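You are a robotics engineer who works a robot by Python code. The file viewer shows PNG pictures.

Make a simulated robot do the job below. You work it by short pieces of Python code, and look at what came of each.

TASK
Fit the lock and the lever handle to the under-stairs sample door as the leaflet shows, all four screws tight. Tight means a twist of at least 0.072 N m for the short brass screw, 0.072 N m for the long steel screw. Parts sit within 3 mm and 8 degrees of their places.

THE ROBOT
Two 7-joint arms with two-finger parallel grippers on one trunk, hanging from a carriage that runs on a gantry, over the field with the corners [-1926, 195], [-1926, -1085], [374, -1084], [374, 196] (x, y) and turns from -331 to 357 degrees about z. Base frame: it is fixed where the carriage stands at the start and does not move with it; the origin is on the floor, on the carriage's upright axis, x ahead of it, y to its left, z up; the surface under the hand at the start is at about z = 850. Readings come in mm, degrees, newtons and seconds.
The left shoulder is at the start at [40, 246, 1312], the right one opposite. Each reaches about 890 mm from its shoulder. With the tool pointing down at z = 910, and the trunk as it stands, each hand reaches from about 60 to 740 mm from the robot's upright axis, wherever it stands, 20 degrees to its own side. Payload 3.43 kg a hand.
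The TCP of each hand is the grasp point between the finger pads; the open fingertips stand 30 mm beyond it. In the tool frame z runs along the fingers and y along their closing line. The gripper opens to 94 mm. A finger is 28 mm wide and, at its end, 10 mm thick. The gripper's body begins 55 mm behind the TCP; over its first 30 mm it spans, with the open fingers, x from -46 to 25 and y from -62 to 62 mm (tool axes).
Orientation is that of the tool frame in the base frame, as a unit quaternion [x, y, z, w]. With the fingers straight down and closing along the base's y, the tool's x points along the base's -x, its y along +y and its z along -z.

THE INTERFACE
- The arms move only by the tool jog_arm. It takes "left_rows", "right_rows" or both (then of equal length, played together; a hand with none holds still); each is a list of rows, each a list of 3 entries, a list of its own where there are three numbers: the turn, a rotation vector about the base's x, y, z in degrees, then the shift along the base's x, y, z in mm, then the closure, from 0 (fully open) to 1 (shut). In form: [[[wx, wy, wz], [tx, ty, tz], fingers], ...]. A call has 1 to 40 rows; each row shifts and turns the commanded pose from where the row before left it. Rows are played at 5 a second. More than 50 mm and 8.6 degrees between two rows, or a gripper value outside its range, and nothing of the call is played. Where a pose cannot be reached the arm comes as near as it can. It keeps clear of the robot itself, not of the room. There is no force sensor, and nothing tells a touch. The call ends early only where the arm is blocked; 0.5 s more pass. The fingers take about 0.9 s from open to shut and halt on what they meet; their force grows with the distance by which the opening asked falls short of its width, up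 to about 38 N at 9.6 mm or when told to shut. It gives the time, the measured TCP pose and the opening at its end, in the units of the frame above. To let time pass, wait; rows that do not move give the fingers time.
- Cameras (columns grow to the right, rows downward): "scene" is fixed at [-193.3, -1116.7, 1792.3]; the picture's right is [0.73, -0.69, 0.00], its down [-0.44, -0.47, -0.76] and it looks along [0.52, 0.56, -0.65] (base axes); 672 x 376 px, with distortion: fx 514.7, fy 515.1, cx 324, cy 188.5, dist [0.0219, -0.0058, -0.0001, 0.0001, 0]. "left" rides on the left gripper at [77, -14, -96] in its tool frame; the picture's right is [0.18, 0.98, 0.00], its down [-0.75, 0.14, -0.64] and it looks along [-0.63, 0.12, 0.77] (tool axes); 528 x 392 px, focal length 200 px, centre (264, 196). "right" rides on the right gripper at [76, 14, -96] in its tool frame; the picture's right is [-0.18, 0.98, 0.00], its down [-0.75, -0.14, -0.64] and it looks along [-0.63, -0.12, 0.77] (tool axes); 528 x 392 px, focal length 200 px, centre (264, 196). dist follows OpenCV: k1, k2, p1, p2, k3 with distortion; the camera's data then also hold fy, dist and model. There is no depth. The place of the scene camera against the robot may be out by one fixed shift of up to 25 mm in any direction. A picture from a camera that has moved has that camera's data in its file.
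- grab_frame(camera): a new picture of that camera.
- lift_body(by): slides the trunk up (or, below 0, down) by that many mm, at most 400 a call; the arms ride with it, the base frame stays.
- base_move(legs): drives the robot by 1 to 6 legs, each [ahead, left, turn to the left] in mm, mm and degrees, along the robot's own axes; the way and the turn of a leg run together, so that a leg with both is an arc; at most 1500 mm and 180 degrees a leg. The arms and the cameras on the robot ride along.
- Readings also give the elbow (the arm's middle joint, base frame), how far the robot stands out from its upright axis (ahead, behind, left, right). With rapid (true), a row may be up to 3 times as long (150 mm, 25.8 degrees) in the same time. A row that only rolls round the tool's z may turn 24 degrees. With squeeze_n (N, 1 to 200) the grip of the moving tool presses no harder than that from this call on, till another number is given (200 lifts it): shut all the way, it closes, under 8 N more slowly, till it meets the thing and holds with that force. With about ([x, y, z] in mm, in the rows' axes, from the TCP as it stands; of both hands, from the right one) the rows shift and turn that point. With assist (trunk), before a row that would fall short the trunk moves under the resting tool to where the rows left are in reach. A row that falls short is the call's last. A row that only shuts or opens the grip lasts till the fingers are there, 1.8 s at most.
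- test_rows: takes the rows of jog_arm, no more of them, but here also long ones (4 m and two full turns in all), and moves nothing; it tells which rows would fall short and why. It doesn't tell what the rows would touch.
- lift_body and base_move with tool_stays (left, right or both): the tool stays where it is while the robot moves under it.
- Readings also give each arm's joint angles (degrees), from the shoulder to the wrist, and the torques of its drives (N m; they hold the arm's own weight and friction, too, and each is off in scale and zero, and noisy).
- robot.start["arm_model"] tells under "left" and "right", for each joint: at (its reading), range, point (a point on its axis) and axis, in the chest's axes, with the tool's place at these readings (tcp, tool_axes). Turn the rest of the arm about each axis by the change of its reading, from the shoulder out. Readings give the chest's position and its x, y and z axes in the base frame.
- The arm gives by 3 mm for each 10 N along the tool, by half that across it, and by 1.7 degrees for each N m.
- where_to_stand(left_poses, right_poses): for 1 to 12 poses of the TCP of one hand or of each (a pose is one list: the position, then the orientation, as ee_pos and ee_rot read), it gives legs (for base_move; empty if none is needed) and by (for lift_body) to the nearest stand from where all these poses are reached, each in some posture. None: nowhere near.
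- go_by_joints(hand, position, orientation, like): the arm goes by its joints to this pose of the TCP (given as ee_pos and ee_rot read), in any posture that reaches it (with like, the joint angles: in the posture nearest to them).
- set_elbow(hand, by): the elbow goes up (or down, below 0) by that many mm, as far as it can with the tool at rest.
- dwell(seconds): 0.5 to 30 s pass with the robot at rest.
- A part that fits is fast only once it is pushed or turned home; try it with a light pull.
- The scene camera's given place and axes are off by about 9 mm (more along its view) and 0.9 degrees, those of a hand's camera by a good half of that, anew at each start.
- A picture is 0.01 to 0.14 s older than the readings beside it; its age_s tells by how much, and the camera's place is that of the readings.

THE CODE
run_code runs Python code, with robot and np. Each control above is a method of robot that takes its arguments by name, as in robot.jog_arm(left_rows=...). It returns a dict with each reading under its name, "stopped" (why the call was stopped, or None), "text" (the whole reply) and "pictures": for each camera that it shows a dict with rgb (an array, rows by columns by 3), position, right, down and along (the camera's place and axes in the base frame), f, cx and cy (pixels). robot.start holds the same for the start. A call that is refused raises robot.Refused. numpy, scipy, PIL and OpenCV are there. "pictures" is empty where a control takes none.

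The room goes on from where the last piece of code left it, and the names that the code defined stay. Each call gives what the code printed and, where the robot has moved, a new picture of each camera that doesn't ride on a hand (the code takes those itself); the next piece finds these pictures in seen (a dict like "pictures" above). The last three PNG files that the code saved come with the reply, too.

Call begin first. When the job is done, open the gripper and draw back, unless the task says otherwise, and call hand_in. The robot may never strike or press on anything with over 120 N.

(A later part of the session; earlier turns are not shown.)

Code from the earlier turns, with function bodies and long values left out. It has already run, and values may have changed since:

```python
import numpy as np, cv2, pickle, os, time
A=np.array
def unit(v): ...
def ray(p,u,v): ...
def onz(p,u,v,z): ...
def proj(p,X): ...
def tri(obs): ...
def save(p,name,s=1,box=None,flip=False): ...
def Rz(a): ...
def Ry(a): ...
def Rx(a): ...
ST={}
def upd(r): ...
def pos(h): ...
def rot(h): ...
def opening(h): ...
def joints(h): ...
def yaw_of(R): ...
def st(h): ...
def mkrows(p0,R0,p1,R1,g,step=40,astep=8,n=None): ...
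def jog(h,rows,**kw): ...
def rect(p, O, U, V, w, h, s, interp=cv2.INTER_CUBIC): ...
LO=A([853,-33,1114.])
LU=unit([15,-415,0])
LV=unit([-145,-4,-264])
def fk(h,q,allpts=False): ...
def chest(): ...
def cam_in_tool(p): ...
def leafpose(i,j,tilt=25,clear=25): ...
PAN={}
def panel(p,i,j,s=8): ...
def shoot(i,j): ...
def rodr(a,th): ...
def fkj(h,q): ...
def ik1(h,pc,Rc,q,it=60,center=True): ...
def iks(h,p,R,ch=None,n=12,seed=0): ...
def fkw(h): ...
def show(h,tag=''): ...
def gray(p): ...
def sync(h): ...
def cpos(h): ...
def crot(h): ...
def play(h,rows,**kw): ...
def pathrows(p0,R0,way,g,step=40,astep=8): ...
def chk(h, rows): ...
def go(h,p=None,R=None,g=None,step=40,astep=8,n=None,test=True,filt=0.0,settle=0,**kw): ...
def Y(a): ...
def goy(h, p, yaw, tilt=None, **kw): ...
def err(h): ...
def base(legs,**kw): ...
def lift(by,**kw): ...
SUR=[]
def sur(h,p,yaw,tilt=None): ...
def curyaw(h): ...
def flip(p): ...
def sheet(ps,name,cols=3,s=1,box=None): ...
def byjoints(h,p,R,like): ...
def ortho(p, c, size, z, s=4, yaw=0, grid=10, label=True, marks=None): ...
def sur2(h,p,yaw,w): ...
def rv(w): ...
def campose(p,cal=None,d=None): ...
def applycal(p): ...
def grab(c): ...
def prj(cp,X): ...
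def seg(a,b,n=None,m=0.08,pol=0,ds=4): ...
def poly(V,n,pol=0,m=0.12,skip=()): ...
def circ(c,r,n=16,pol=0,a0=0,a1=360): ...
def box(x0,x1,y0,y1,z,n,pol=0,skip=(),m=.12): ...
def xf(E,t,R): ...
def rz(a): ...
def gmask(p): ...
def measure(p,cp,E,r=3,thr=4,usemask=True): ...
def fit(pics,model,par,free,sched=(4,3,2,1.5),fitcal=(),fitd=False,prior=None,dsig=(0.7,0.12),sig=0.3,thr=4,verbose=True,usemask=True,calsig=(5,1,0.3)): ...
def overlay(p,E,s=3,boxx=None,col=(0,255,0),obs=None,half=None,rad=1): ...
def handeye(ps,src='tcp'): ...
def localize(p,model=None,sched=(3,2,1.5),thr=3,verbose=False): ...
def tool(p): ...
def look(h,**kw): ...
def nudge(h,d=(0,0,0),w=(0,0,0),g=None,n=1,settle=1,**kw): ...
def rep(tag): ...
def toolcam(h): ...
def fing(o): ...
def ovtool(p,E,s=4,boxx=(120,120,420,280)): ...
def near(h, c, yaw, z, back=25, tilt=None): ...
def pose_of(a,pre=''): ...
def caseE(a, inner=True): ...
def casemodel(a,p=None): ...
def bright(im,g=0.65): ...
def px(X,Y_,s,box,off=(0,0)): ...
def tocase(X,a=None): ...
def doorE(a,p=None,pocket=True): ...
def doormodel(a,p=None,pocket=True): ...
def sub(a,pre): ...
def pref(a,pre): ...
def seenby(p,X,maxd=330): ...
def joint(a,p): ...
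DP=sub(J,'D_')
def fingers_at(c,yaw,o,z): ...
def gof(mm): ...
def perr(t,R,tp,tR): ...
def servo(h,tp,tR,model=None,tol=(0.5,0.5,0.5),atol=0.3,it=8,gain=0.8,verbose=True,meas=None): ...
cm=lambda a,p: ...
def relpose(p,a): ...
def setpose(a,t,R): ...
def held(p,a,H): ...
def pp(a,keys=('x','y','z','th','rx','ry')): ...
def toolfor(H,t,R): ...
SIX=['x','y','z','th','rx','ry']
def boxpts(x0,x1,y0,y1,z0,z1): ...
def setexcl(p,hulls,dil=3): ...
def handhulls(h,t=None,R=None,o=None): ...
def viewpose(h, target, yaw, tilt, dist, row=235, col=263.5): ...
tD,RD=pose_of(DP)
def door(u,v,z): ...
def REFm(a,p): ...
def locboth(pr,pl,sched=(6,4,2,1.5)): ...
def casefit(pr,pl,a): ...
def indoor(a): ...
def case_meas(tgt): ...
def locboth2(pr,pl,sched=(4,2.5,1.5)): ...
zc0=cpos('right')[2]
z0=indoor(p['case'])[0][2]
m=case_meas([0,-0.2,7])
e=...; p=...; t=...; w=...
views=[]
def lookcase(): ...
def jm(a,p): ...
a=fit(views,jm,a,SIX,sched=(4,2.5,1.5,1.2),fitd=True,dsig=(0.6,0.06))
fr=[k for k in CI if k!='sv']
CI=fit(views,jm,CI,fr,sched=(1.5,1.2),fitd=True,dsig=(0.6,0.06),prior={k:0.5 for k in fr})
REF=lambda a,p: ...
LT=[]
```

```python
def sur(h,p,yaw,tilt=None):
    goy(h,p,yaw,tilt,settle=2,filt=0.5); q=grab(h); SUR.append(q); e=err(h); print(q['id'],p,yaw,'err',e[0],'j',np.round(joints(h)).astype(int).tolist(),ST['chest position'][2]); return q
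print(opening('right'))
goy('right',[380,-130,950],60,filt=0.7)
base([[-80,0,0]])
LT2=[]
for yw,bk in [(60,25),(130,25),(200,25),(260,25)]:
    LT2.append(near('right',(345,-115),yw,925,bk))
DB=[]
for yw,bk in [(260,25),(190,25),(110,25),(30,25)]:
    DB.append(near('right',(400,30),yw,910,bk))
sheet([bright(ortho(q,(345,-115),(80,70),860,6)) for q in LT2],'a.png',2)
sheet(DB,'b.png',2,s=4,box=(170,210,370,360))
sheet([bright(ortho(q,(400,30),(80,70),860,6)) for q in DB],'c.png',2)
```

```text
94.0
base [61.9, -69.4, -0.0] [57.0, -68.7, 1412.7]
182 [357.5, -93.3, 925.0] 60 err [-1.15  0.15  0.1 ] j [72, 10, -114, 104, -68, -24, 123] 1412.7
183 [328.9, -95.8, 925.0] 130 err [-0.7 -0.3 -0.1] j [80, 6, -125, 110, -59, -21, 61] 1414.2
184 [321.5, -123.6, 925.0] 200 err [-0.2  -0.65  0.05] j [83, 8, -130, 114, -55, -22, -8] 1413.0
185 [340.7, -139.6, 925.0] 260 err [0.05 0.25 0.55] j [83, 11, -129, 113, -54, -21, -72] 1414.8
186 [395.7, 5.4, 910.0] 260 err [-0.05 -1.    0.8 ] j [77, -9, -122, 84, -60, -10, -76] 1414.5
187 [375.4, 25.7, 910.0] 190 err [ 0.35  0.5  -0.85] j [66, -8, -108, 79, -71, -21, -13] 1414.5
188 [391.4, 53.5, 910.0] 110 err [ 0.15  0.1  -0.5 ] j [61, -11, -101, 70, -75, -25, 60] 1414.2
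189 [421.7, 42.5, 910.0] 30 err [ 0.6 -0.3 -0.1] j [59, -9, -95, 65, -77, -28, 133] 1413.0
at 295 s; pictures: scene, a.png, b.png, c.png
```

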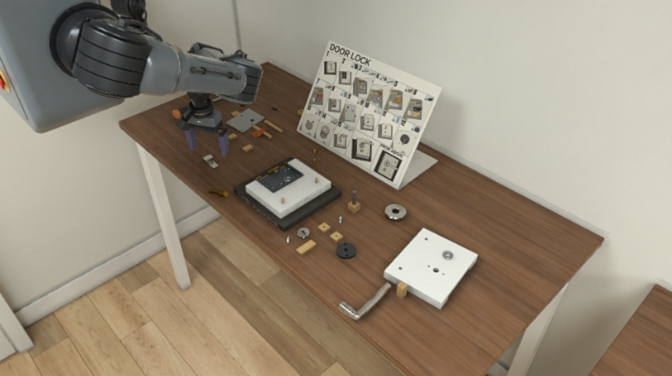

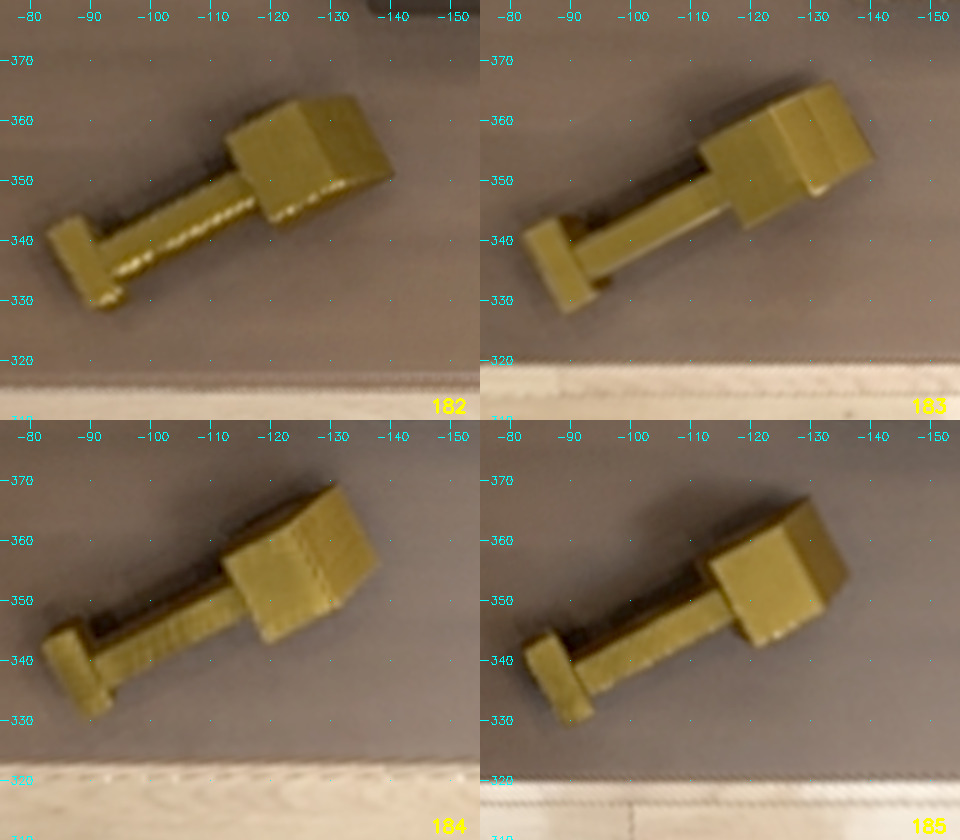

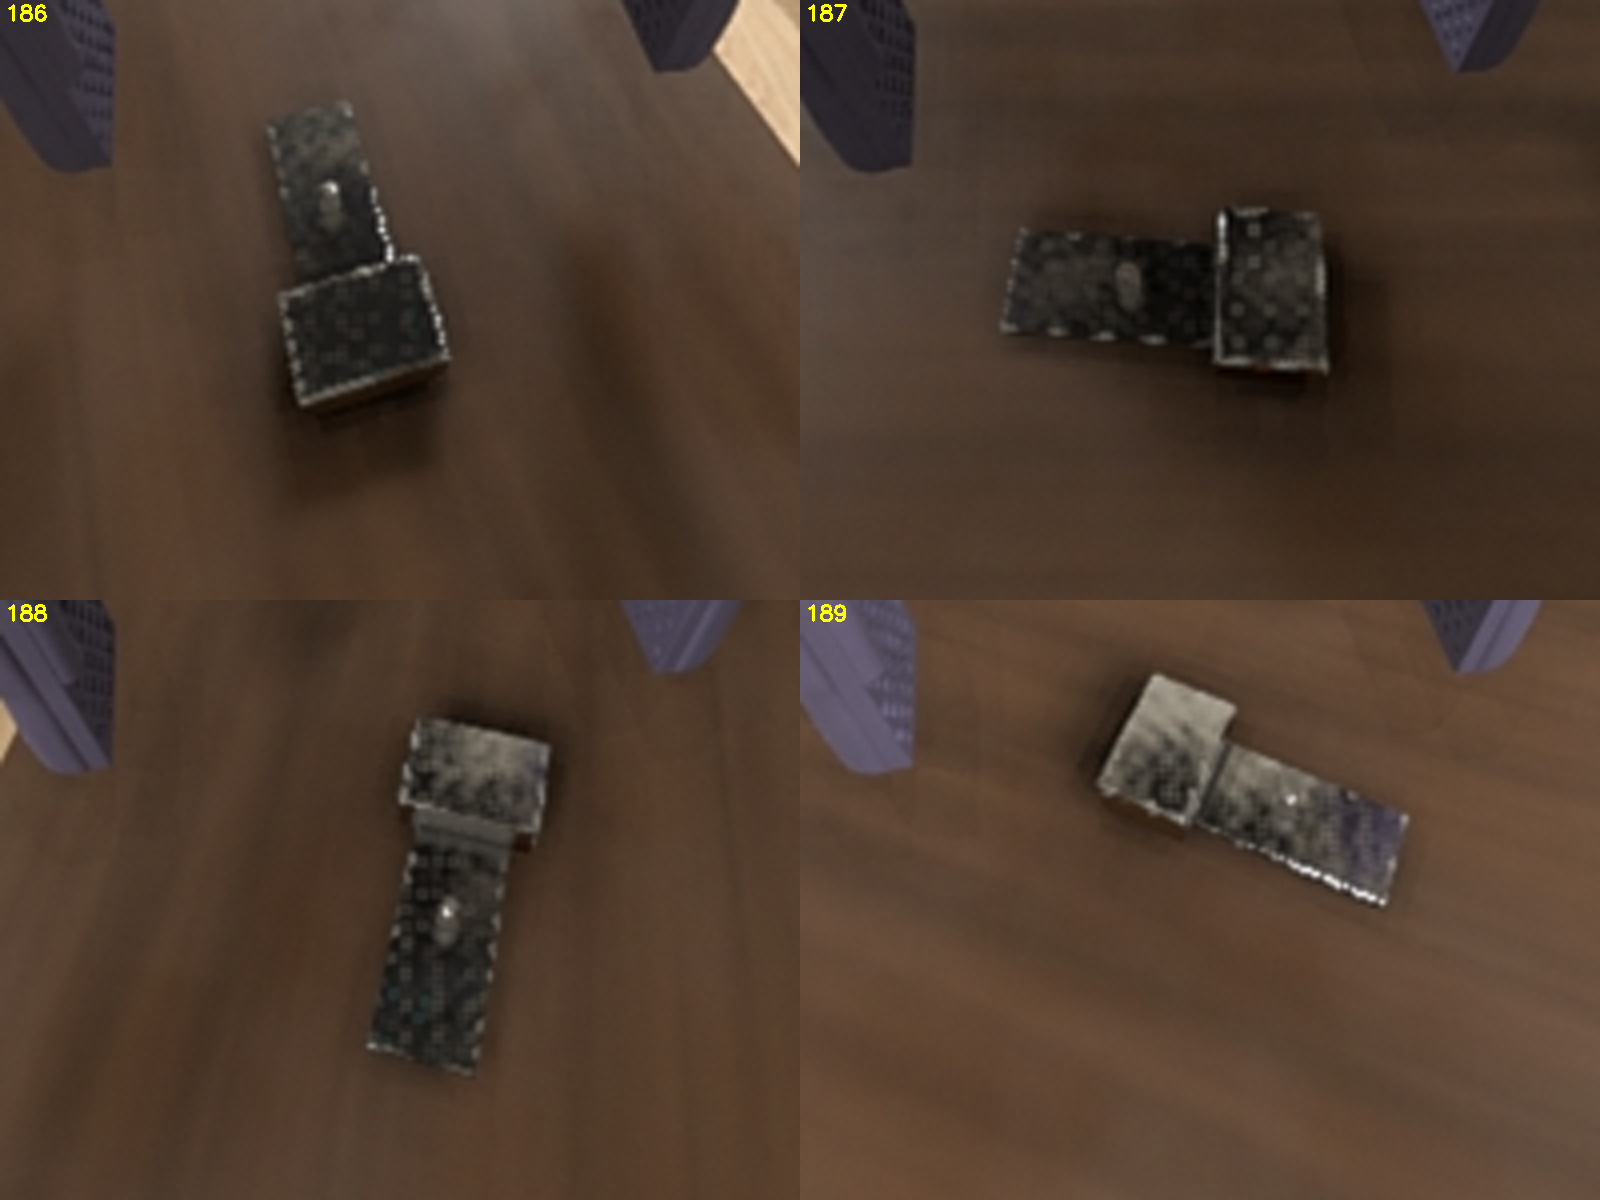

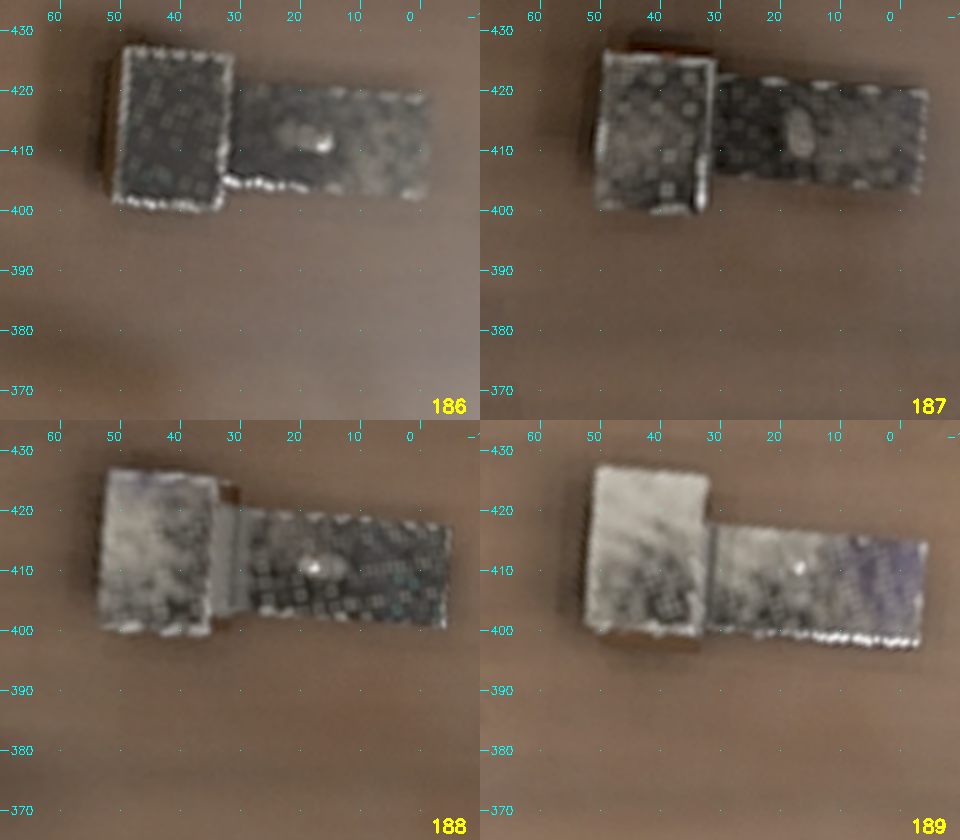

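```python
goy('right',[400,-330,1060],90)
goy('left',[400,120,1060],-90)
base([[170,0,0]])
FO=[];SP=[];LB=[];LK=[];LR=[]
for yw in (-30,-110,-190,-270): FO.append(near('left',(682,232),yw,905,20))
for yw in (-270,-190,-110,-30): SP.append(near('left',(742,128),yw,900,20))
sheet([bright(ortho(q,(685,230),(50,50),858,8)) for q in FO]+[bright(ortho(q,(742,128),(50,50),853,8)) for q in SP],'a.png',4)
```

```text
base [222.0, -66.6, -0.1] [222.6, -70.1, 1418.9]
190 [699.3, 222.0, 905.0] -30 err [ 0.35 -0.65  0.4 ] j [73, 42, -110, 82, -57, -9, 100] 1418.0
191 [675.2, 213.2, 905.0] -110 err [-0.05 -0.1   0.35] j [80, 41, -122, 90, -51, -7, 28] 1418.9
192 [662.3, 235.5, 905.0] -190 err [-1.5  -0.55  0.75] j [80, 45, -123, 92, -50, -8, -54] 1418.2
193 [682.0, 252.0, 905.0] -270 err [-0.5  -1.1   0.05] j [80, 44, -123, 87, -50, -5, -137] 1418.2
194 [742.0, 148.0, 900.0] -270 err [-1.    1.   -0.05] j [77, 27, -119, 72, -54, -1, -132] 1418.2
195 [722.3, 131.5, 900.0] -190 err [ 0.85  0.35 -0.45] j [67, 30, -99, 74, -64, -14, -57] 1418.2
196 [735.2, 109.2, 900.0] -110 err [ 0.8  -1.05 -0.25] j [58, 26, -81, 66, -72, -24, 15] 1418.2
197 [759.3, 118.0, 900.0] -30 err [-0.3 -0.3  0.5] j [53, 22, -66, 57, -76, -32, 84] 1418.1
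at 321 s; pictures: scene, a.png
```

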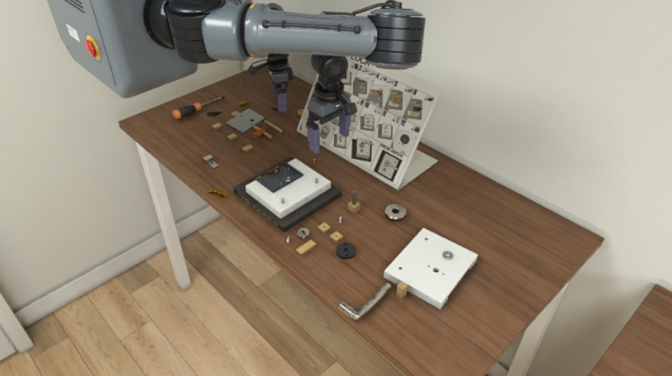

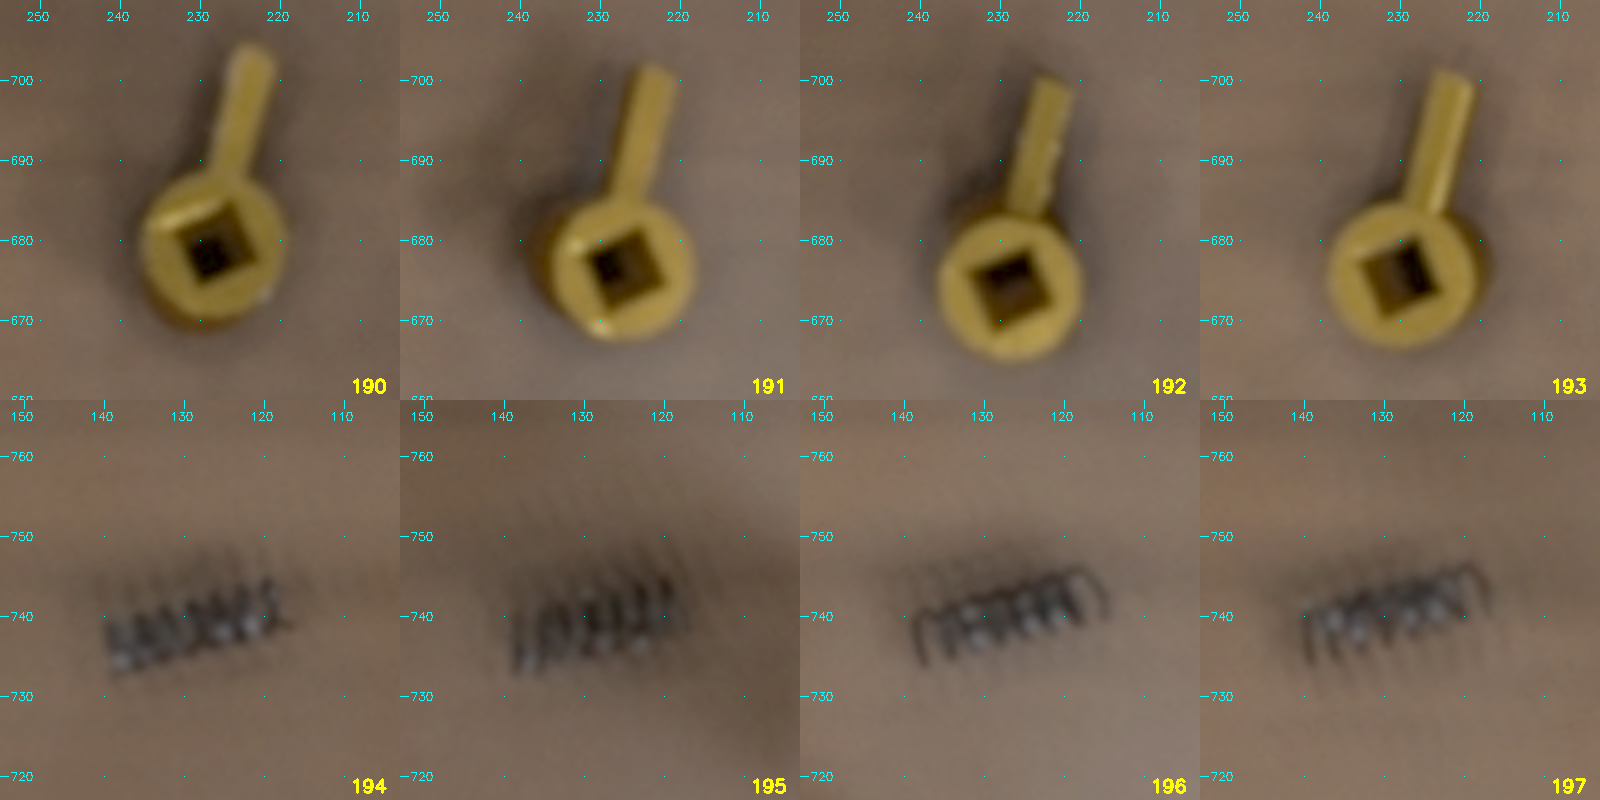

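```python
goy('left',[740,110,930],-60)
for yw in (-20,-70): LB.append(near('left',(790,62),yw,905,5))
goy('left',[700,100,940],-100)
for yw in (-100,-180,-260): LR.append(near('left',(610,45),yw,905,20))
goy('left',[600,200,940],-260)
for yw in (-260,-180,-100,-20): LK.append(near('left',(572,255),yw,920,15))
sheet([bright(ortho(q,(795,50),(70,70),852,6)) for q in LB+[SP[2]]]+[bright(ortho(q,(610,45),(70,70),858,6)) for q in LR]+[bright(ortho(q,(572,255),(70,70),852,6)) for q in LK[:3]],'a.png',3)
sheet(LR,'b.png',3,s=3,box=(170,200,360,360))
```

```text
198 [794.7, 60.3, 905.0] -20 err [-0.35  1.15 -0.45] j [62, 11, -80, 43, -72, -21, 96] 1411.8
199 [791.7, 57.3, 905.0] -70 err [-0.35 -0.4   0.2 ] j [66, 11, -90, 46, -70, -13, 53] 1411.8
200 [606.5, 25.3, 905.0] -100 err [-0.6   0.2   0.65] j [62, 25, -97, 95, -72, -27, 57] 1411.5
201 [590.0, 45.0, 905.0] -180 err [ 0.8  0.6 -0.9] j [70, 27, -111, 100, -63, -22, -18] 1412.1
202 [606.5, 64.7, 905.0] -260 err [-0.2 -0.4 -0.4] j [80, 24, -125, 100, -53, -15, -96] 1412.7
203 [569.4, 269.8, 920.0] -260 err [ 0.4  -0.2   0.05] j [81, 61, -124, 110, -51, -18, -125] 1412.0
204 [557.0, 255.0, 920.0] -180 err [-0.4 -0.6  0.1] j [72, 62, -113, 112, -55, -22, -45] 1415.5
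205 [569.4, 240.2, 920.0] -100 err [-0.15  0.2   0.5 ] j [67, 60, -106, 111, -59, -22, 36] 1409.6
206 [586.1, 249.9, 920.0] -20 err [ 0.55  0.75 -0.5 ] j [60, 61, -95, 107, -63, -23, 111] 1411.3
at 343 s; pictures: scene, a.png, b.png
```

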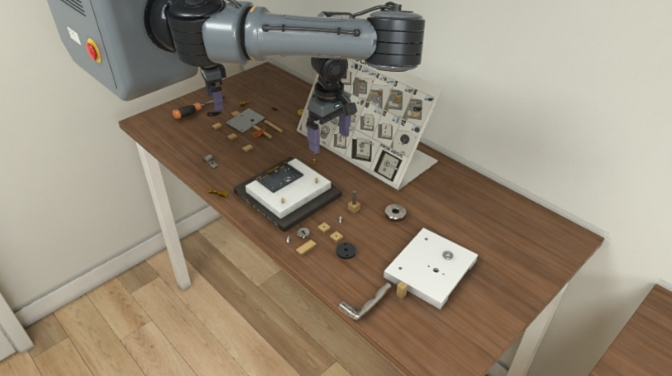

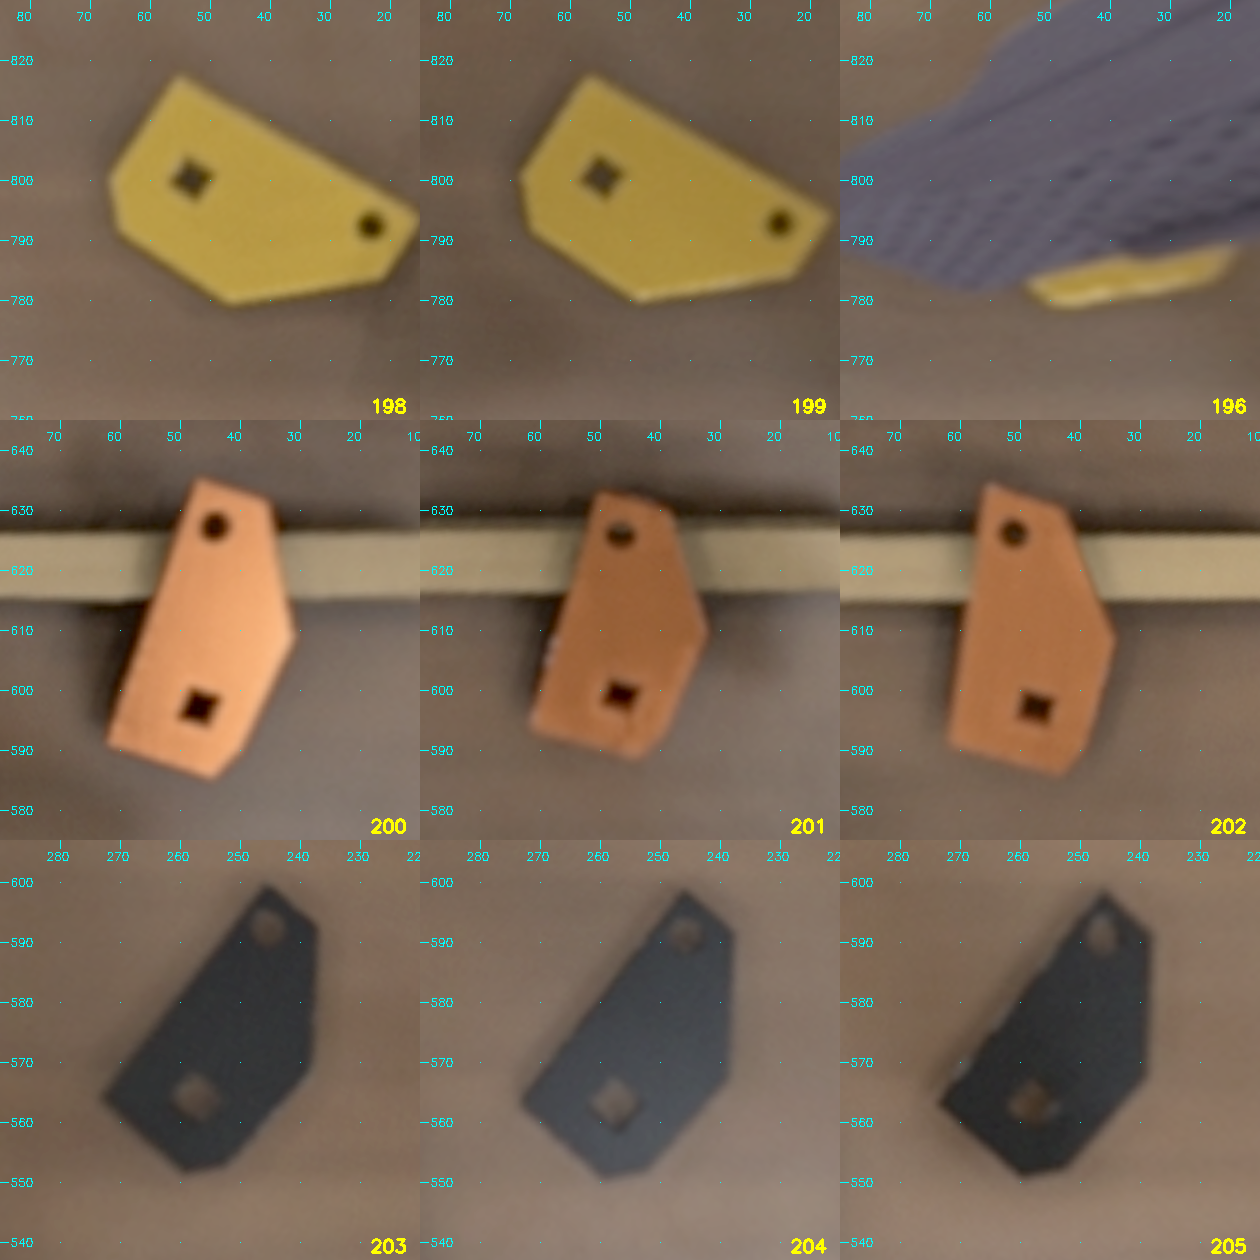

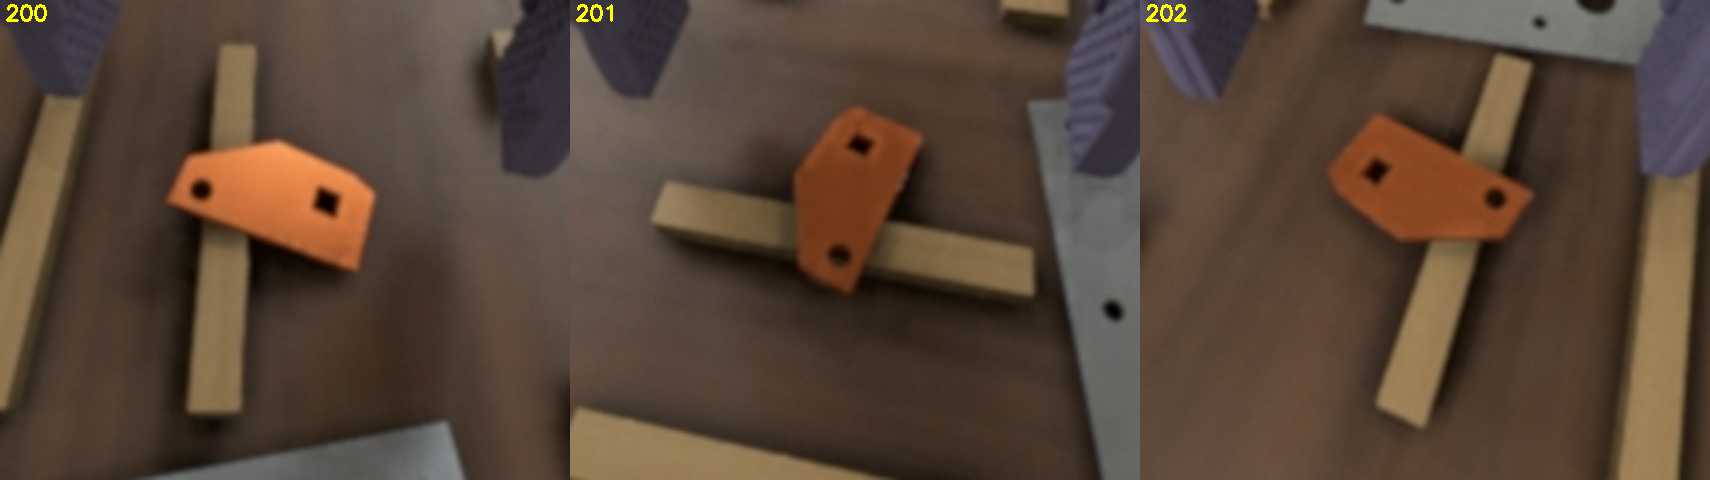

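```python
lib16=r'''
def leverV(a): return A([[a['p%du'%i],a['p%dv'%i],0] for i in range(6)])
def leverE(a):
    pol=a.get('pol',1); V=leverV(a); g=a['gs']/2
    G_=xf(box(-g,g,-g,g,0,2,pol=-pol,m=.35),[a['gu'],a['gv'],0],rz(a['gth']))
    return np.vstack([poly(V,[10,5,2,5,6,3],pol=pol,m=.2),circ([0,0,0],a['hr'],8,pol=-pol),G_])
def levermodel(a,p=None): return xf(leverE(a),*pose_of(a))
def follE(a):
    s=a['sq']/2; w=a['aw']/2
    arm=np.vstack([seg([10.5,-w,a['az']],[a['al'],-w,a['az']],5),seg([a['al'],w,a['az']],[10.5,w,a['az']],5),seg([a['al'],-w,a['az']],[a['al'],w,a['az']],2,m=.35)])
    return np.vstack([circ([0,0,0],a['R'],20),box(-s,s,-s,s,0,3,pol=-1,m=.25),xf(arm,[0,0,0],rz(a['aa']))])
def follmodel(a,p=None): return xf(follE(a),*pose_of(a))
def boltE(a):
    # origin: middle of the head's front top edge; the tail runs along -v
    w=a['hw']/2; t=a['tw']/2; z=a['tz']
    return np.vstack([box(-w,w,-a['hl'],0,0,6),poly([[-t+a['to'],-a['hl']-5,z],[-t+a['to'],-a['L'],z],[t+a['to'],-a['L'],z],[t+a['to'],-a['hl']-5,z]],[7,4,7,1],skip=(3,))])
def boltmodel(a,p=None): return xf(boltE(a),*pose_of(a))
def latchE(a):
    # origin: middle of the head's rear top edge; the nose is at +v
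    w=a['hw']/2; s=a['sw']/2; t=a['tw']/2; L=a['L']; tl=a['tl']
    return np.vstack([box(-w,w,0,a['hl'],0,4,m=.2),seg([-s,-2,a['sz']],[-s,-L+tl,a['sz']],7),seg([s,-L+tl,a['sz']],[s,-2,a['sz']],7),
        poly([[-t,-L+tl,a['tz']],[-t,-L,a['tz']],[t,-L,a['tz']],[t,-L+tl,a['tz']]],[2,4,2,1],skip=(3,),m=.25),seg([w,a['nv'],a['nz']],[-w,a['nv'],a['nz']],4,m=.2)])
def latchmodel(a,p=None): return xf(latchE(a),*pose_of(a))
def showfit(ps,model,a,name='a.png',half=50,s=5,cols=4,g=.7): sheet([bright(overlay(q,model(a,q),s,half=half),g) for q in ps],name,cols)
'''
open('lib16.py','w').write(lib16); exec(lib16)
LV0=dict(hr=2.3,gs=5.8,gu=-8,gv=30,gth=15,rx=0,ry=0)
for i,(u,v) in enumerate([(6.1,-6.5),(6.1,40),(-15,41.7),(-21.5,35.8),(-23,13.1),(-6.3,-6.2)]): LV0['p%du'%i]=u; LV0['p%dv'%i]=v
shape=[k for k in LV0 if k not in('rx','ry','p1u')]
LVB=dict(LV0,x=792.7,y=24.3,z=852,th=-29.6,pol=1)
LVB=fit(LB,levermodel,LVB,['x','y','th'],sched=(4,3,2),fitd=True,dsig=(0.6,0.06))
LVB=fit(LB,levermodel,LVB,['x','y','th']+shape,sched=(2,1.5),fitd=True,dsig=(0.6,0.06),prior={k:1 for k in shape if k!='gth'})
LVK=dict(LVB,x=591.5,y=245.5,z=852,th=51.5,pol=-1)
LVK=fit(LK,levermodel,LVK,['x','y','th'],sched=(4,3,2),fitd=True,dsig=(0.6,0.06),thr=2)
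LVK=fit(LK,levermodel,LVK,['x','y','z','th']+shape,sched=(2,1.5),fitd=True,dsig=(0.6,0.06),thr=2,prior={k:1 for k in shape if k!='gth'})
LVR=dict(LVB,x=626.5,y=47,z=863,th=74,pol=1,ry=-17)
LVR=fit(LR,levermodel,LVR,SIX,sched=(5,4,3,2),fitd=True,dsig=(0.6,0.06))
LVR=fit(LR,levermodel,LVR,SIX+shape,sched=(2,1.5),fitd=True,dsig=(0.6,0.06),prior={k:1 for k in shape if k!='gth'})
sheet([bright(overlay(q,levermodel(a),4,half=50),.7) for ps,a in((LB,LVB),(LK,LVK),(LR,LVR)) for q in ps[:3]],'a.png',4)
FL=dict(x=676.2,y=228,z=862,th=25.5,R=8.8,sq=8.5,aw=4.5,az=-3,al=26,aa=-37.5,rx=0,ry=0)
FL=fit(FO,follmodel,FL,['x','y','z','th','az'],sched=(3,2),fitd=True,dsig=(0.6,0.06))
FL=fit(FO,follmodel,FL,[k for k in FL if k not in('rx','ry')],sched=(2,1.5),fitd=True,dsig=(0.6,0.06))
BO=dict(x=413.7,y=50.8,z=861,th=-3.5,hw=26,hl=18.5,tw=17,to=0,tz=-8.5,L=54,rx=0,ry=0)
BO=fit(DB,boltmodel,BO,['x','y','z','th','tz'],sched=(3,2),fitd=True,dsig=(0.6,0.06))
BO=fit(DB,boltmodel,BO,[k for k in BO if k not in('rx','ry')],sched=(2,1.5),fitd=True,dsig=(0.6,0.06))
LA=dict(x=349.5,y=-116,z=860.5,th=-153,hw=15.5,hl=13,sw=6,sz=-2,tw=15.5,tz=-2,L=33,tl=5.5,nv=22,nz=-9.5,rx=0,ry=0)
LA=fit(LT2,latchmodel,LA,['x','y','z','th'],sched=(3,2),fitd=True,dsig=(0.6,0.06))
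LA=fit(LT2,latchmodel,LA,[k for k in LA if k not in('rx','ry')],sched=(2,1.5),fitd=True,dsig=(0.6,0.06))
sheet([bright(overlay(q,m(a),4,half=50),.7) for ps,m,a in((FO,follmodel,FL),(DB,boltmodel,BO),(LT2,latchmodel,LA)) for q in ps],'b.png',4)
```

```text
n 94 med|r| 0.25 x=792.52(0.46) y=23.95(0.46) th=-30.07(0.28)
n 94 med|r| 0.05 x=792.52(0.48) y=23.97(0.50) th=-29.28(0.30) hr=2.02(0.07) gs=5.37(0.13) gu=-7.73(0.17) gv=29.77(0.16) gth=-4.24(4.61) p0u=5.49(0.20) p0v=-6.79(0.25) p1v=40.37(0.25) p2u=-14.33(0.44) p2v=41.76(0.24) p3u=-21.24(0.27) p3v=35.84(0.39) p4u=-22.88(0.21) p4v=14.09(0.36) p5u=-6.75(0.32) p5v=-6.02(0.26)
n 162 med|r| 0.59 x=591.43(0.33) y=245.68(0.33) th=53.71(0.23)
n 172 med|r| 0.13 x=591.82(0.33) y=245.70(0.33) z=851.51(0.85) th=54.02(0.20) hr=2.61(0.05) gs=6.22(0.11) gu=-7.12(0.13) gv=29.88(0.17) gth=-5.40(3.20) p0u=4.65(0.13) p0v=-6.24(0.18) p1v=39.56(0.25) p2u=-12.35(0.38) p2v=41.23(0.24) p3u=-23.48(0.34) p3v=35.15(0.34) p4u=-21.15(0.58) p4v=16.33(0.75) p5u=-6.64(0.23) p5v=-5.24(0.18)
n 123 med|r| 0.40 x=626.32(0.37) y=47.15(0.38) z=861.85(0.69) th=76.69(0.27) rx=13.89(0.51) ry=-16.53(0.41)
n 134 med|r| 0.12 x=626.56(0.37) y=47.23(0.37) z=863.34(0.93) th=76.12(0.21) rx=1.39(0.66) ry=-14.58(0.32) hr=2.23(0.05) gs=5.31(0.11) gu=-7.94(0.14) gv=29.51(0.21) gth=-4.78(3.63) p0u=4.95(0.13) p0v=-6.67(0.18) p1v=39.46(0.32) p2u=-14.10(0.30) p2v=41.12(0.32) p3u=-17.22(0.26) p3v=34.98(0.55) p4u=-19.02(0.22) p4v=14.15(0.38) p5u=-6.33(0.22) p5v=-5.92(0.18)
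n 174 med|r| 0.22 x=676.26(0.32) y=228.46(0.32) z=859.34(0.49) th=24.88(0.21) az=-2.73(0.22)
n 174 med|r| 0.17 x=676.52(0.32) y=228.66(0.32) z=863.45(0.84) th=24.05(1.21) R=8.49(0.05) sq=7.83(0.08) aw=4.82(0.08) az=-2.65(0.16) al=24.99(0.17) aa=-36.72(1.22)
n 159 med|r| 0.23 x=413.49(0.32) y=50.54(0.32) z=863.00(0.40) th=-3.89(0.12) tz=-8.34(0.25)
n 156 med|r| 0.16 x=413.58(0.32) y=50.76(0.35) z=861.80(0.91) th=-4.38(0.18) hw=26.17(0.17) hl=18.30(0.13) tw=17.18(0.13) to=0.24(0.10) tz=-8.40(0.20) L=54.68(0.33)
n 164 med|r| 0.27 x=349.75(0.32) y=-116.40(0.32) z=865.30(0.44) th=-152.27(0.16)
n 153 med|r| 0.13 x=349.45(0.33) y=-116.23(0.33) z=861.84(1.02) th=-151.78(0.17) hw=15.98(0.13) hl=13.05(0.12) sw=6.01(0.08) sz=-2.66(0.23) tw=18.08(0.25) tz=-2.73(0.33) L=33.97(0.24) tl=6.35(18.51) nv=22.74(0.17) nz=-9.40(0.45)
at 343 s; pictures: a.png, b.png
```

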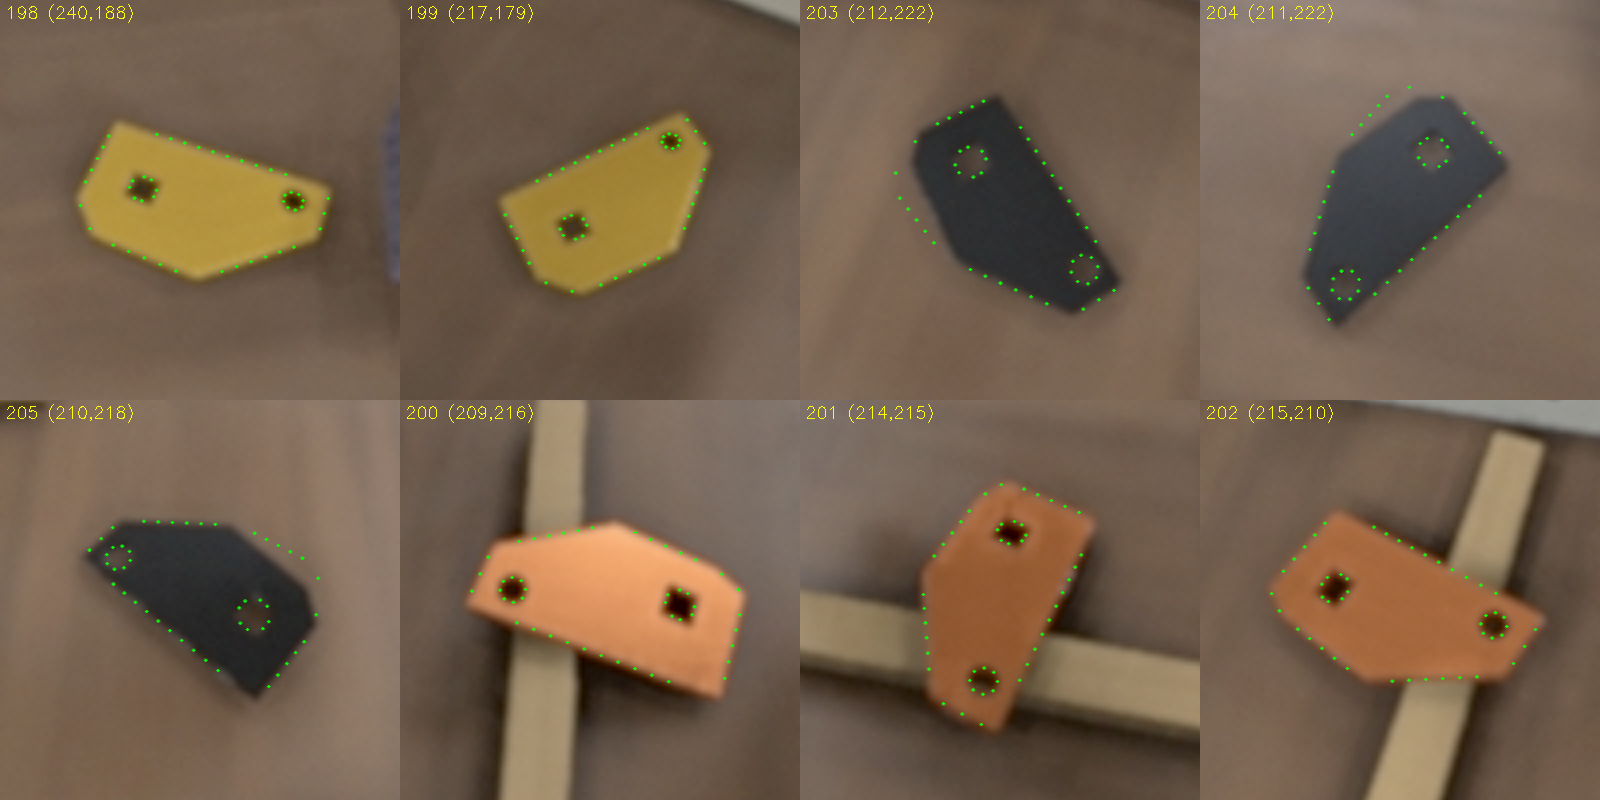

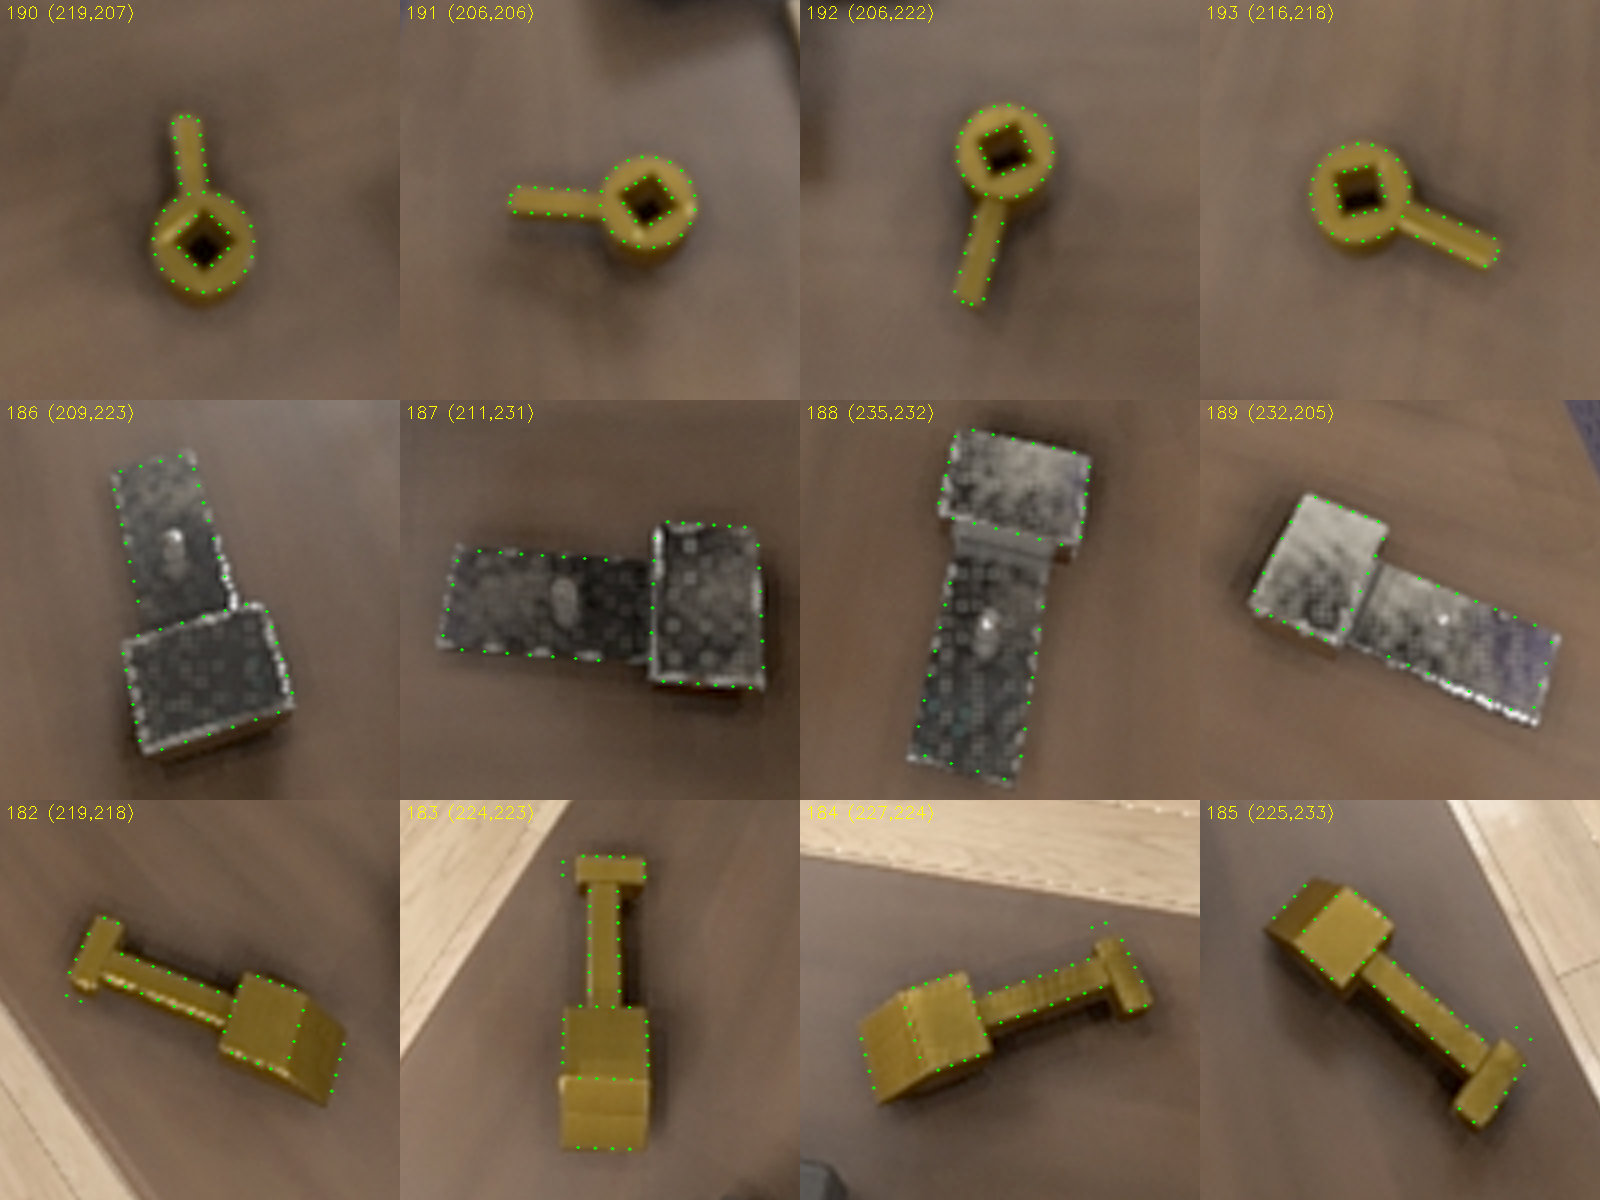

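```python
def pan(i,j,x0,y0,w,h,s=20,q=None):
    return rect(q or PAN[i,j],LO+LU*(67.2*i+x0)+LV*(24+87*j+y0),LU,LV,w,h,s,cv2.INTER_LANCZOS4)
save(np.hstack([pan(4,0,0,18,60,66,14),pan(5,0,0,18,60,66,14)]),'a.png')
save(np.hstack([pan(3,0,0,25,66,64,13),pan(4.5,2,10,18,80,64,13,PAN[5,2])]),'b.png')
```

```text
at 343 s; pictures: a.png, b.png
```

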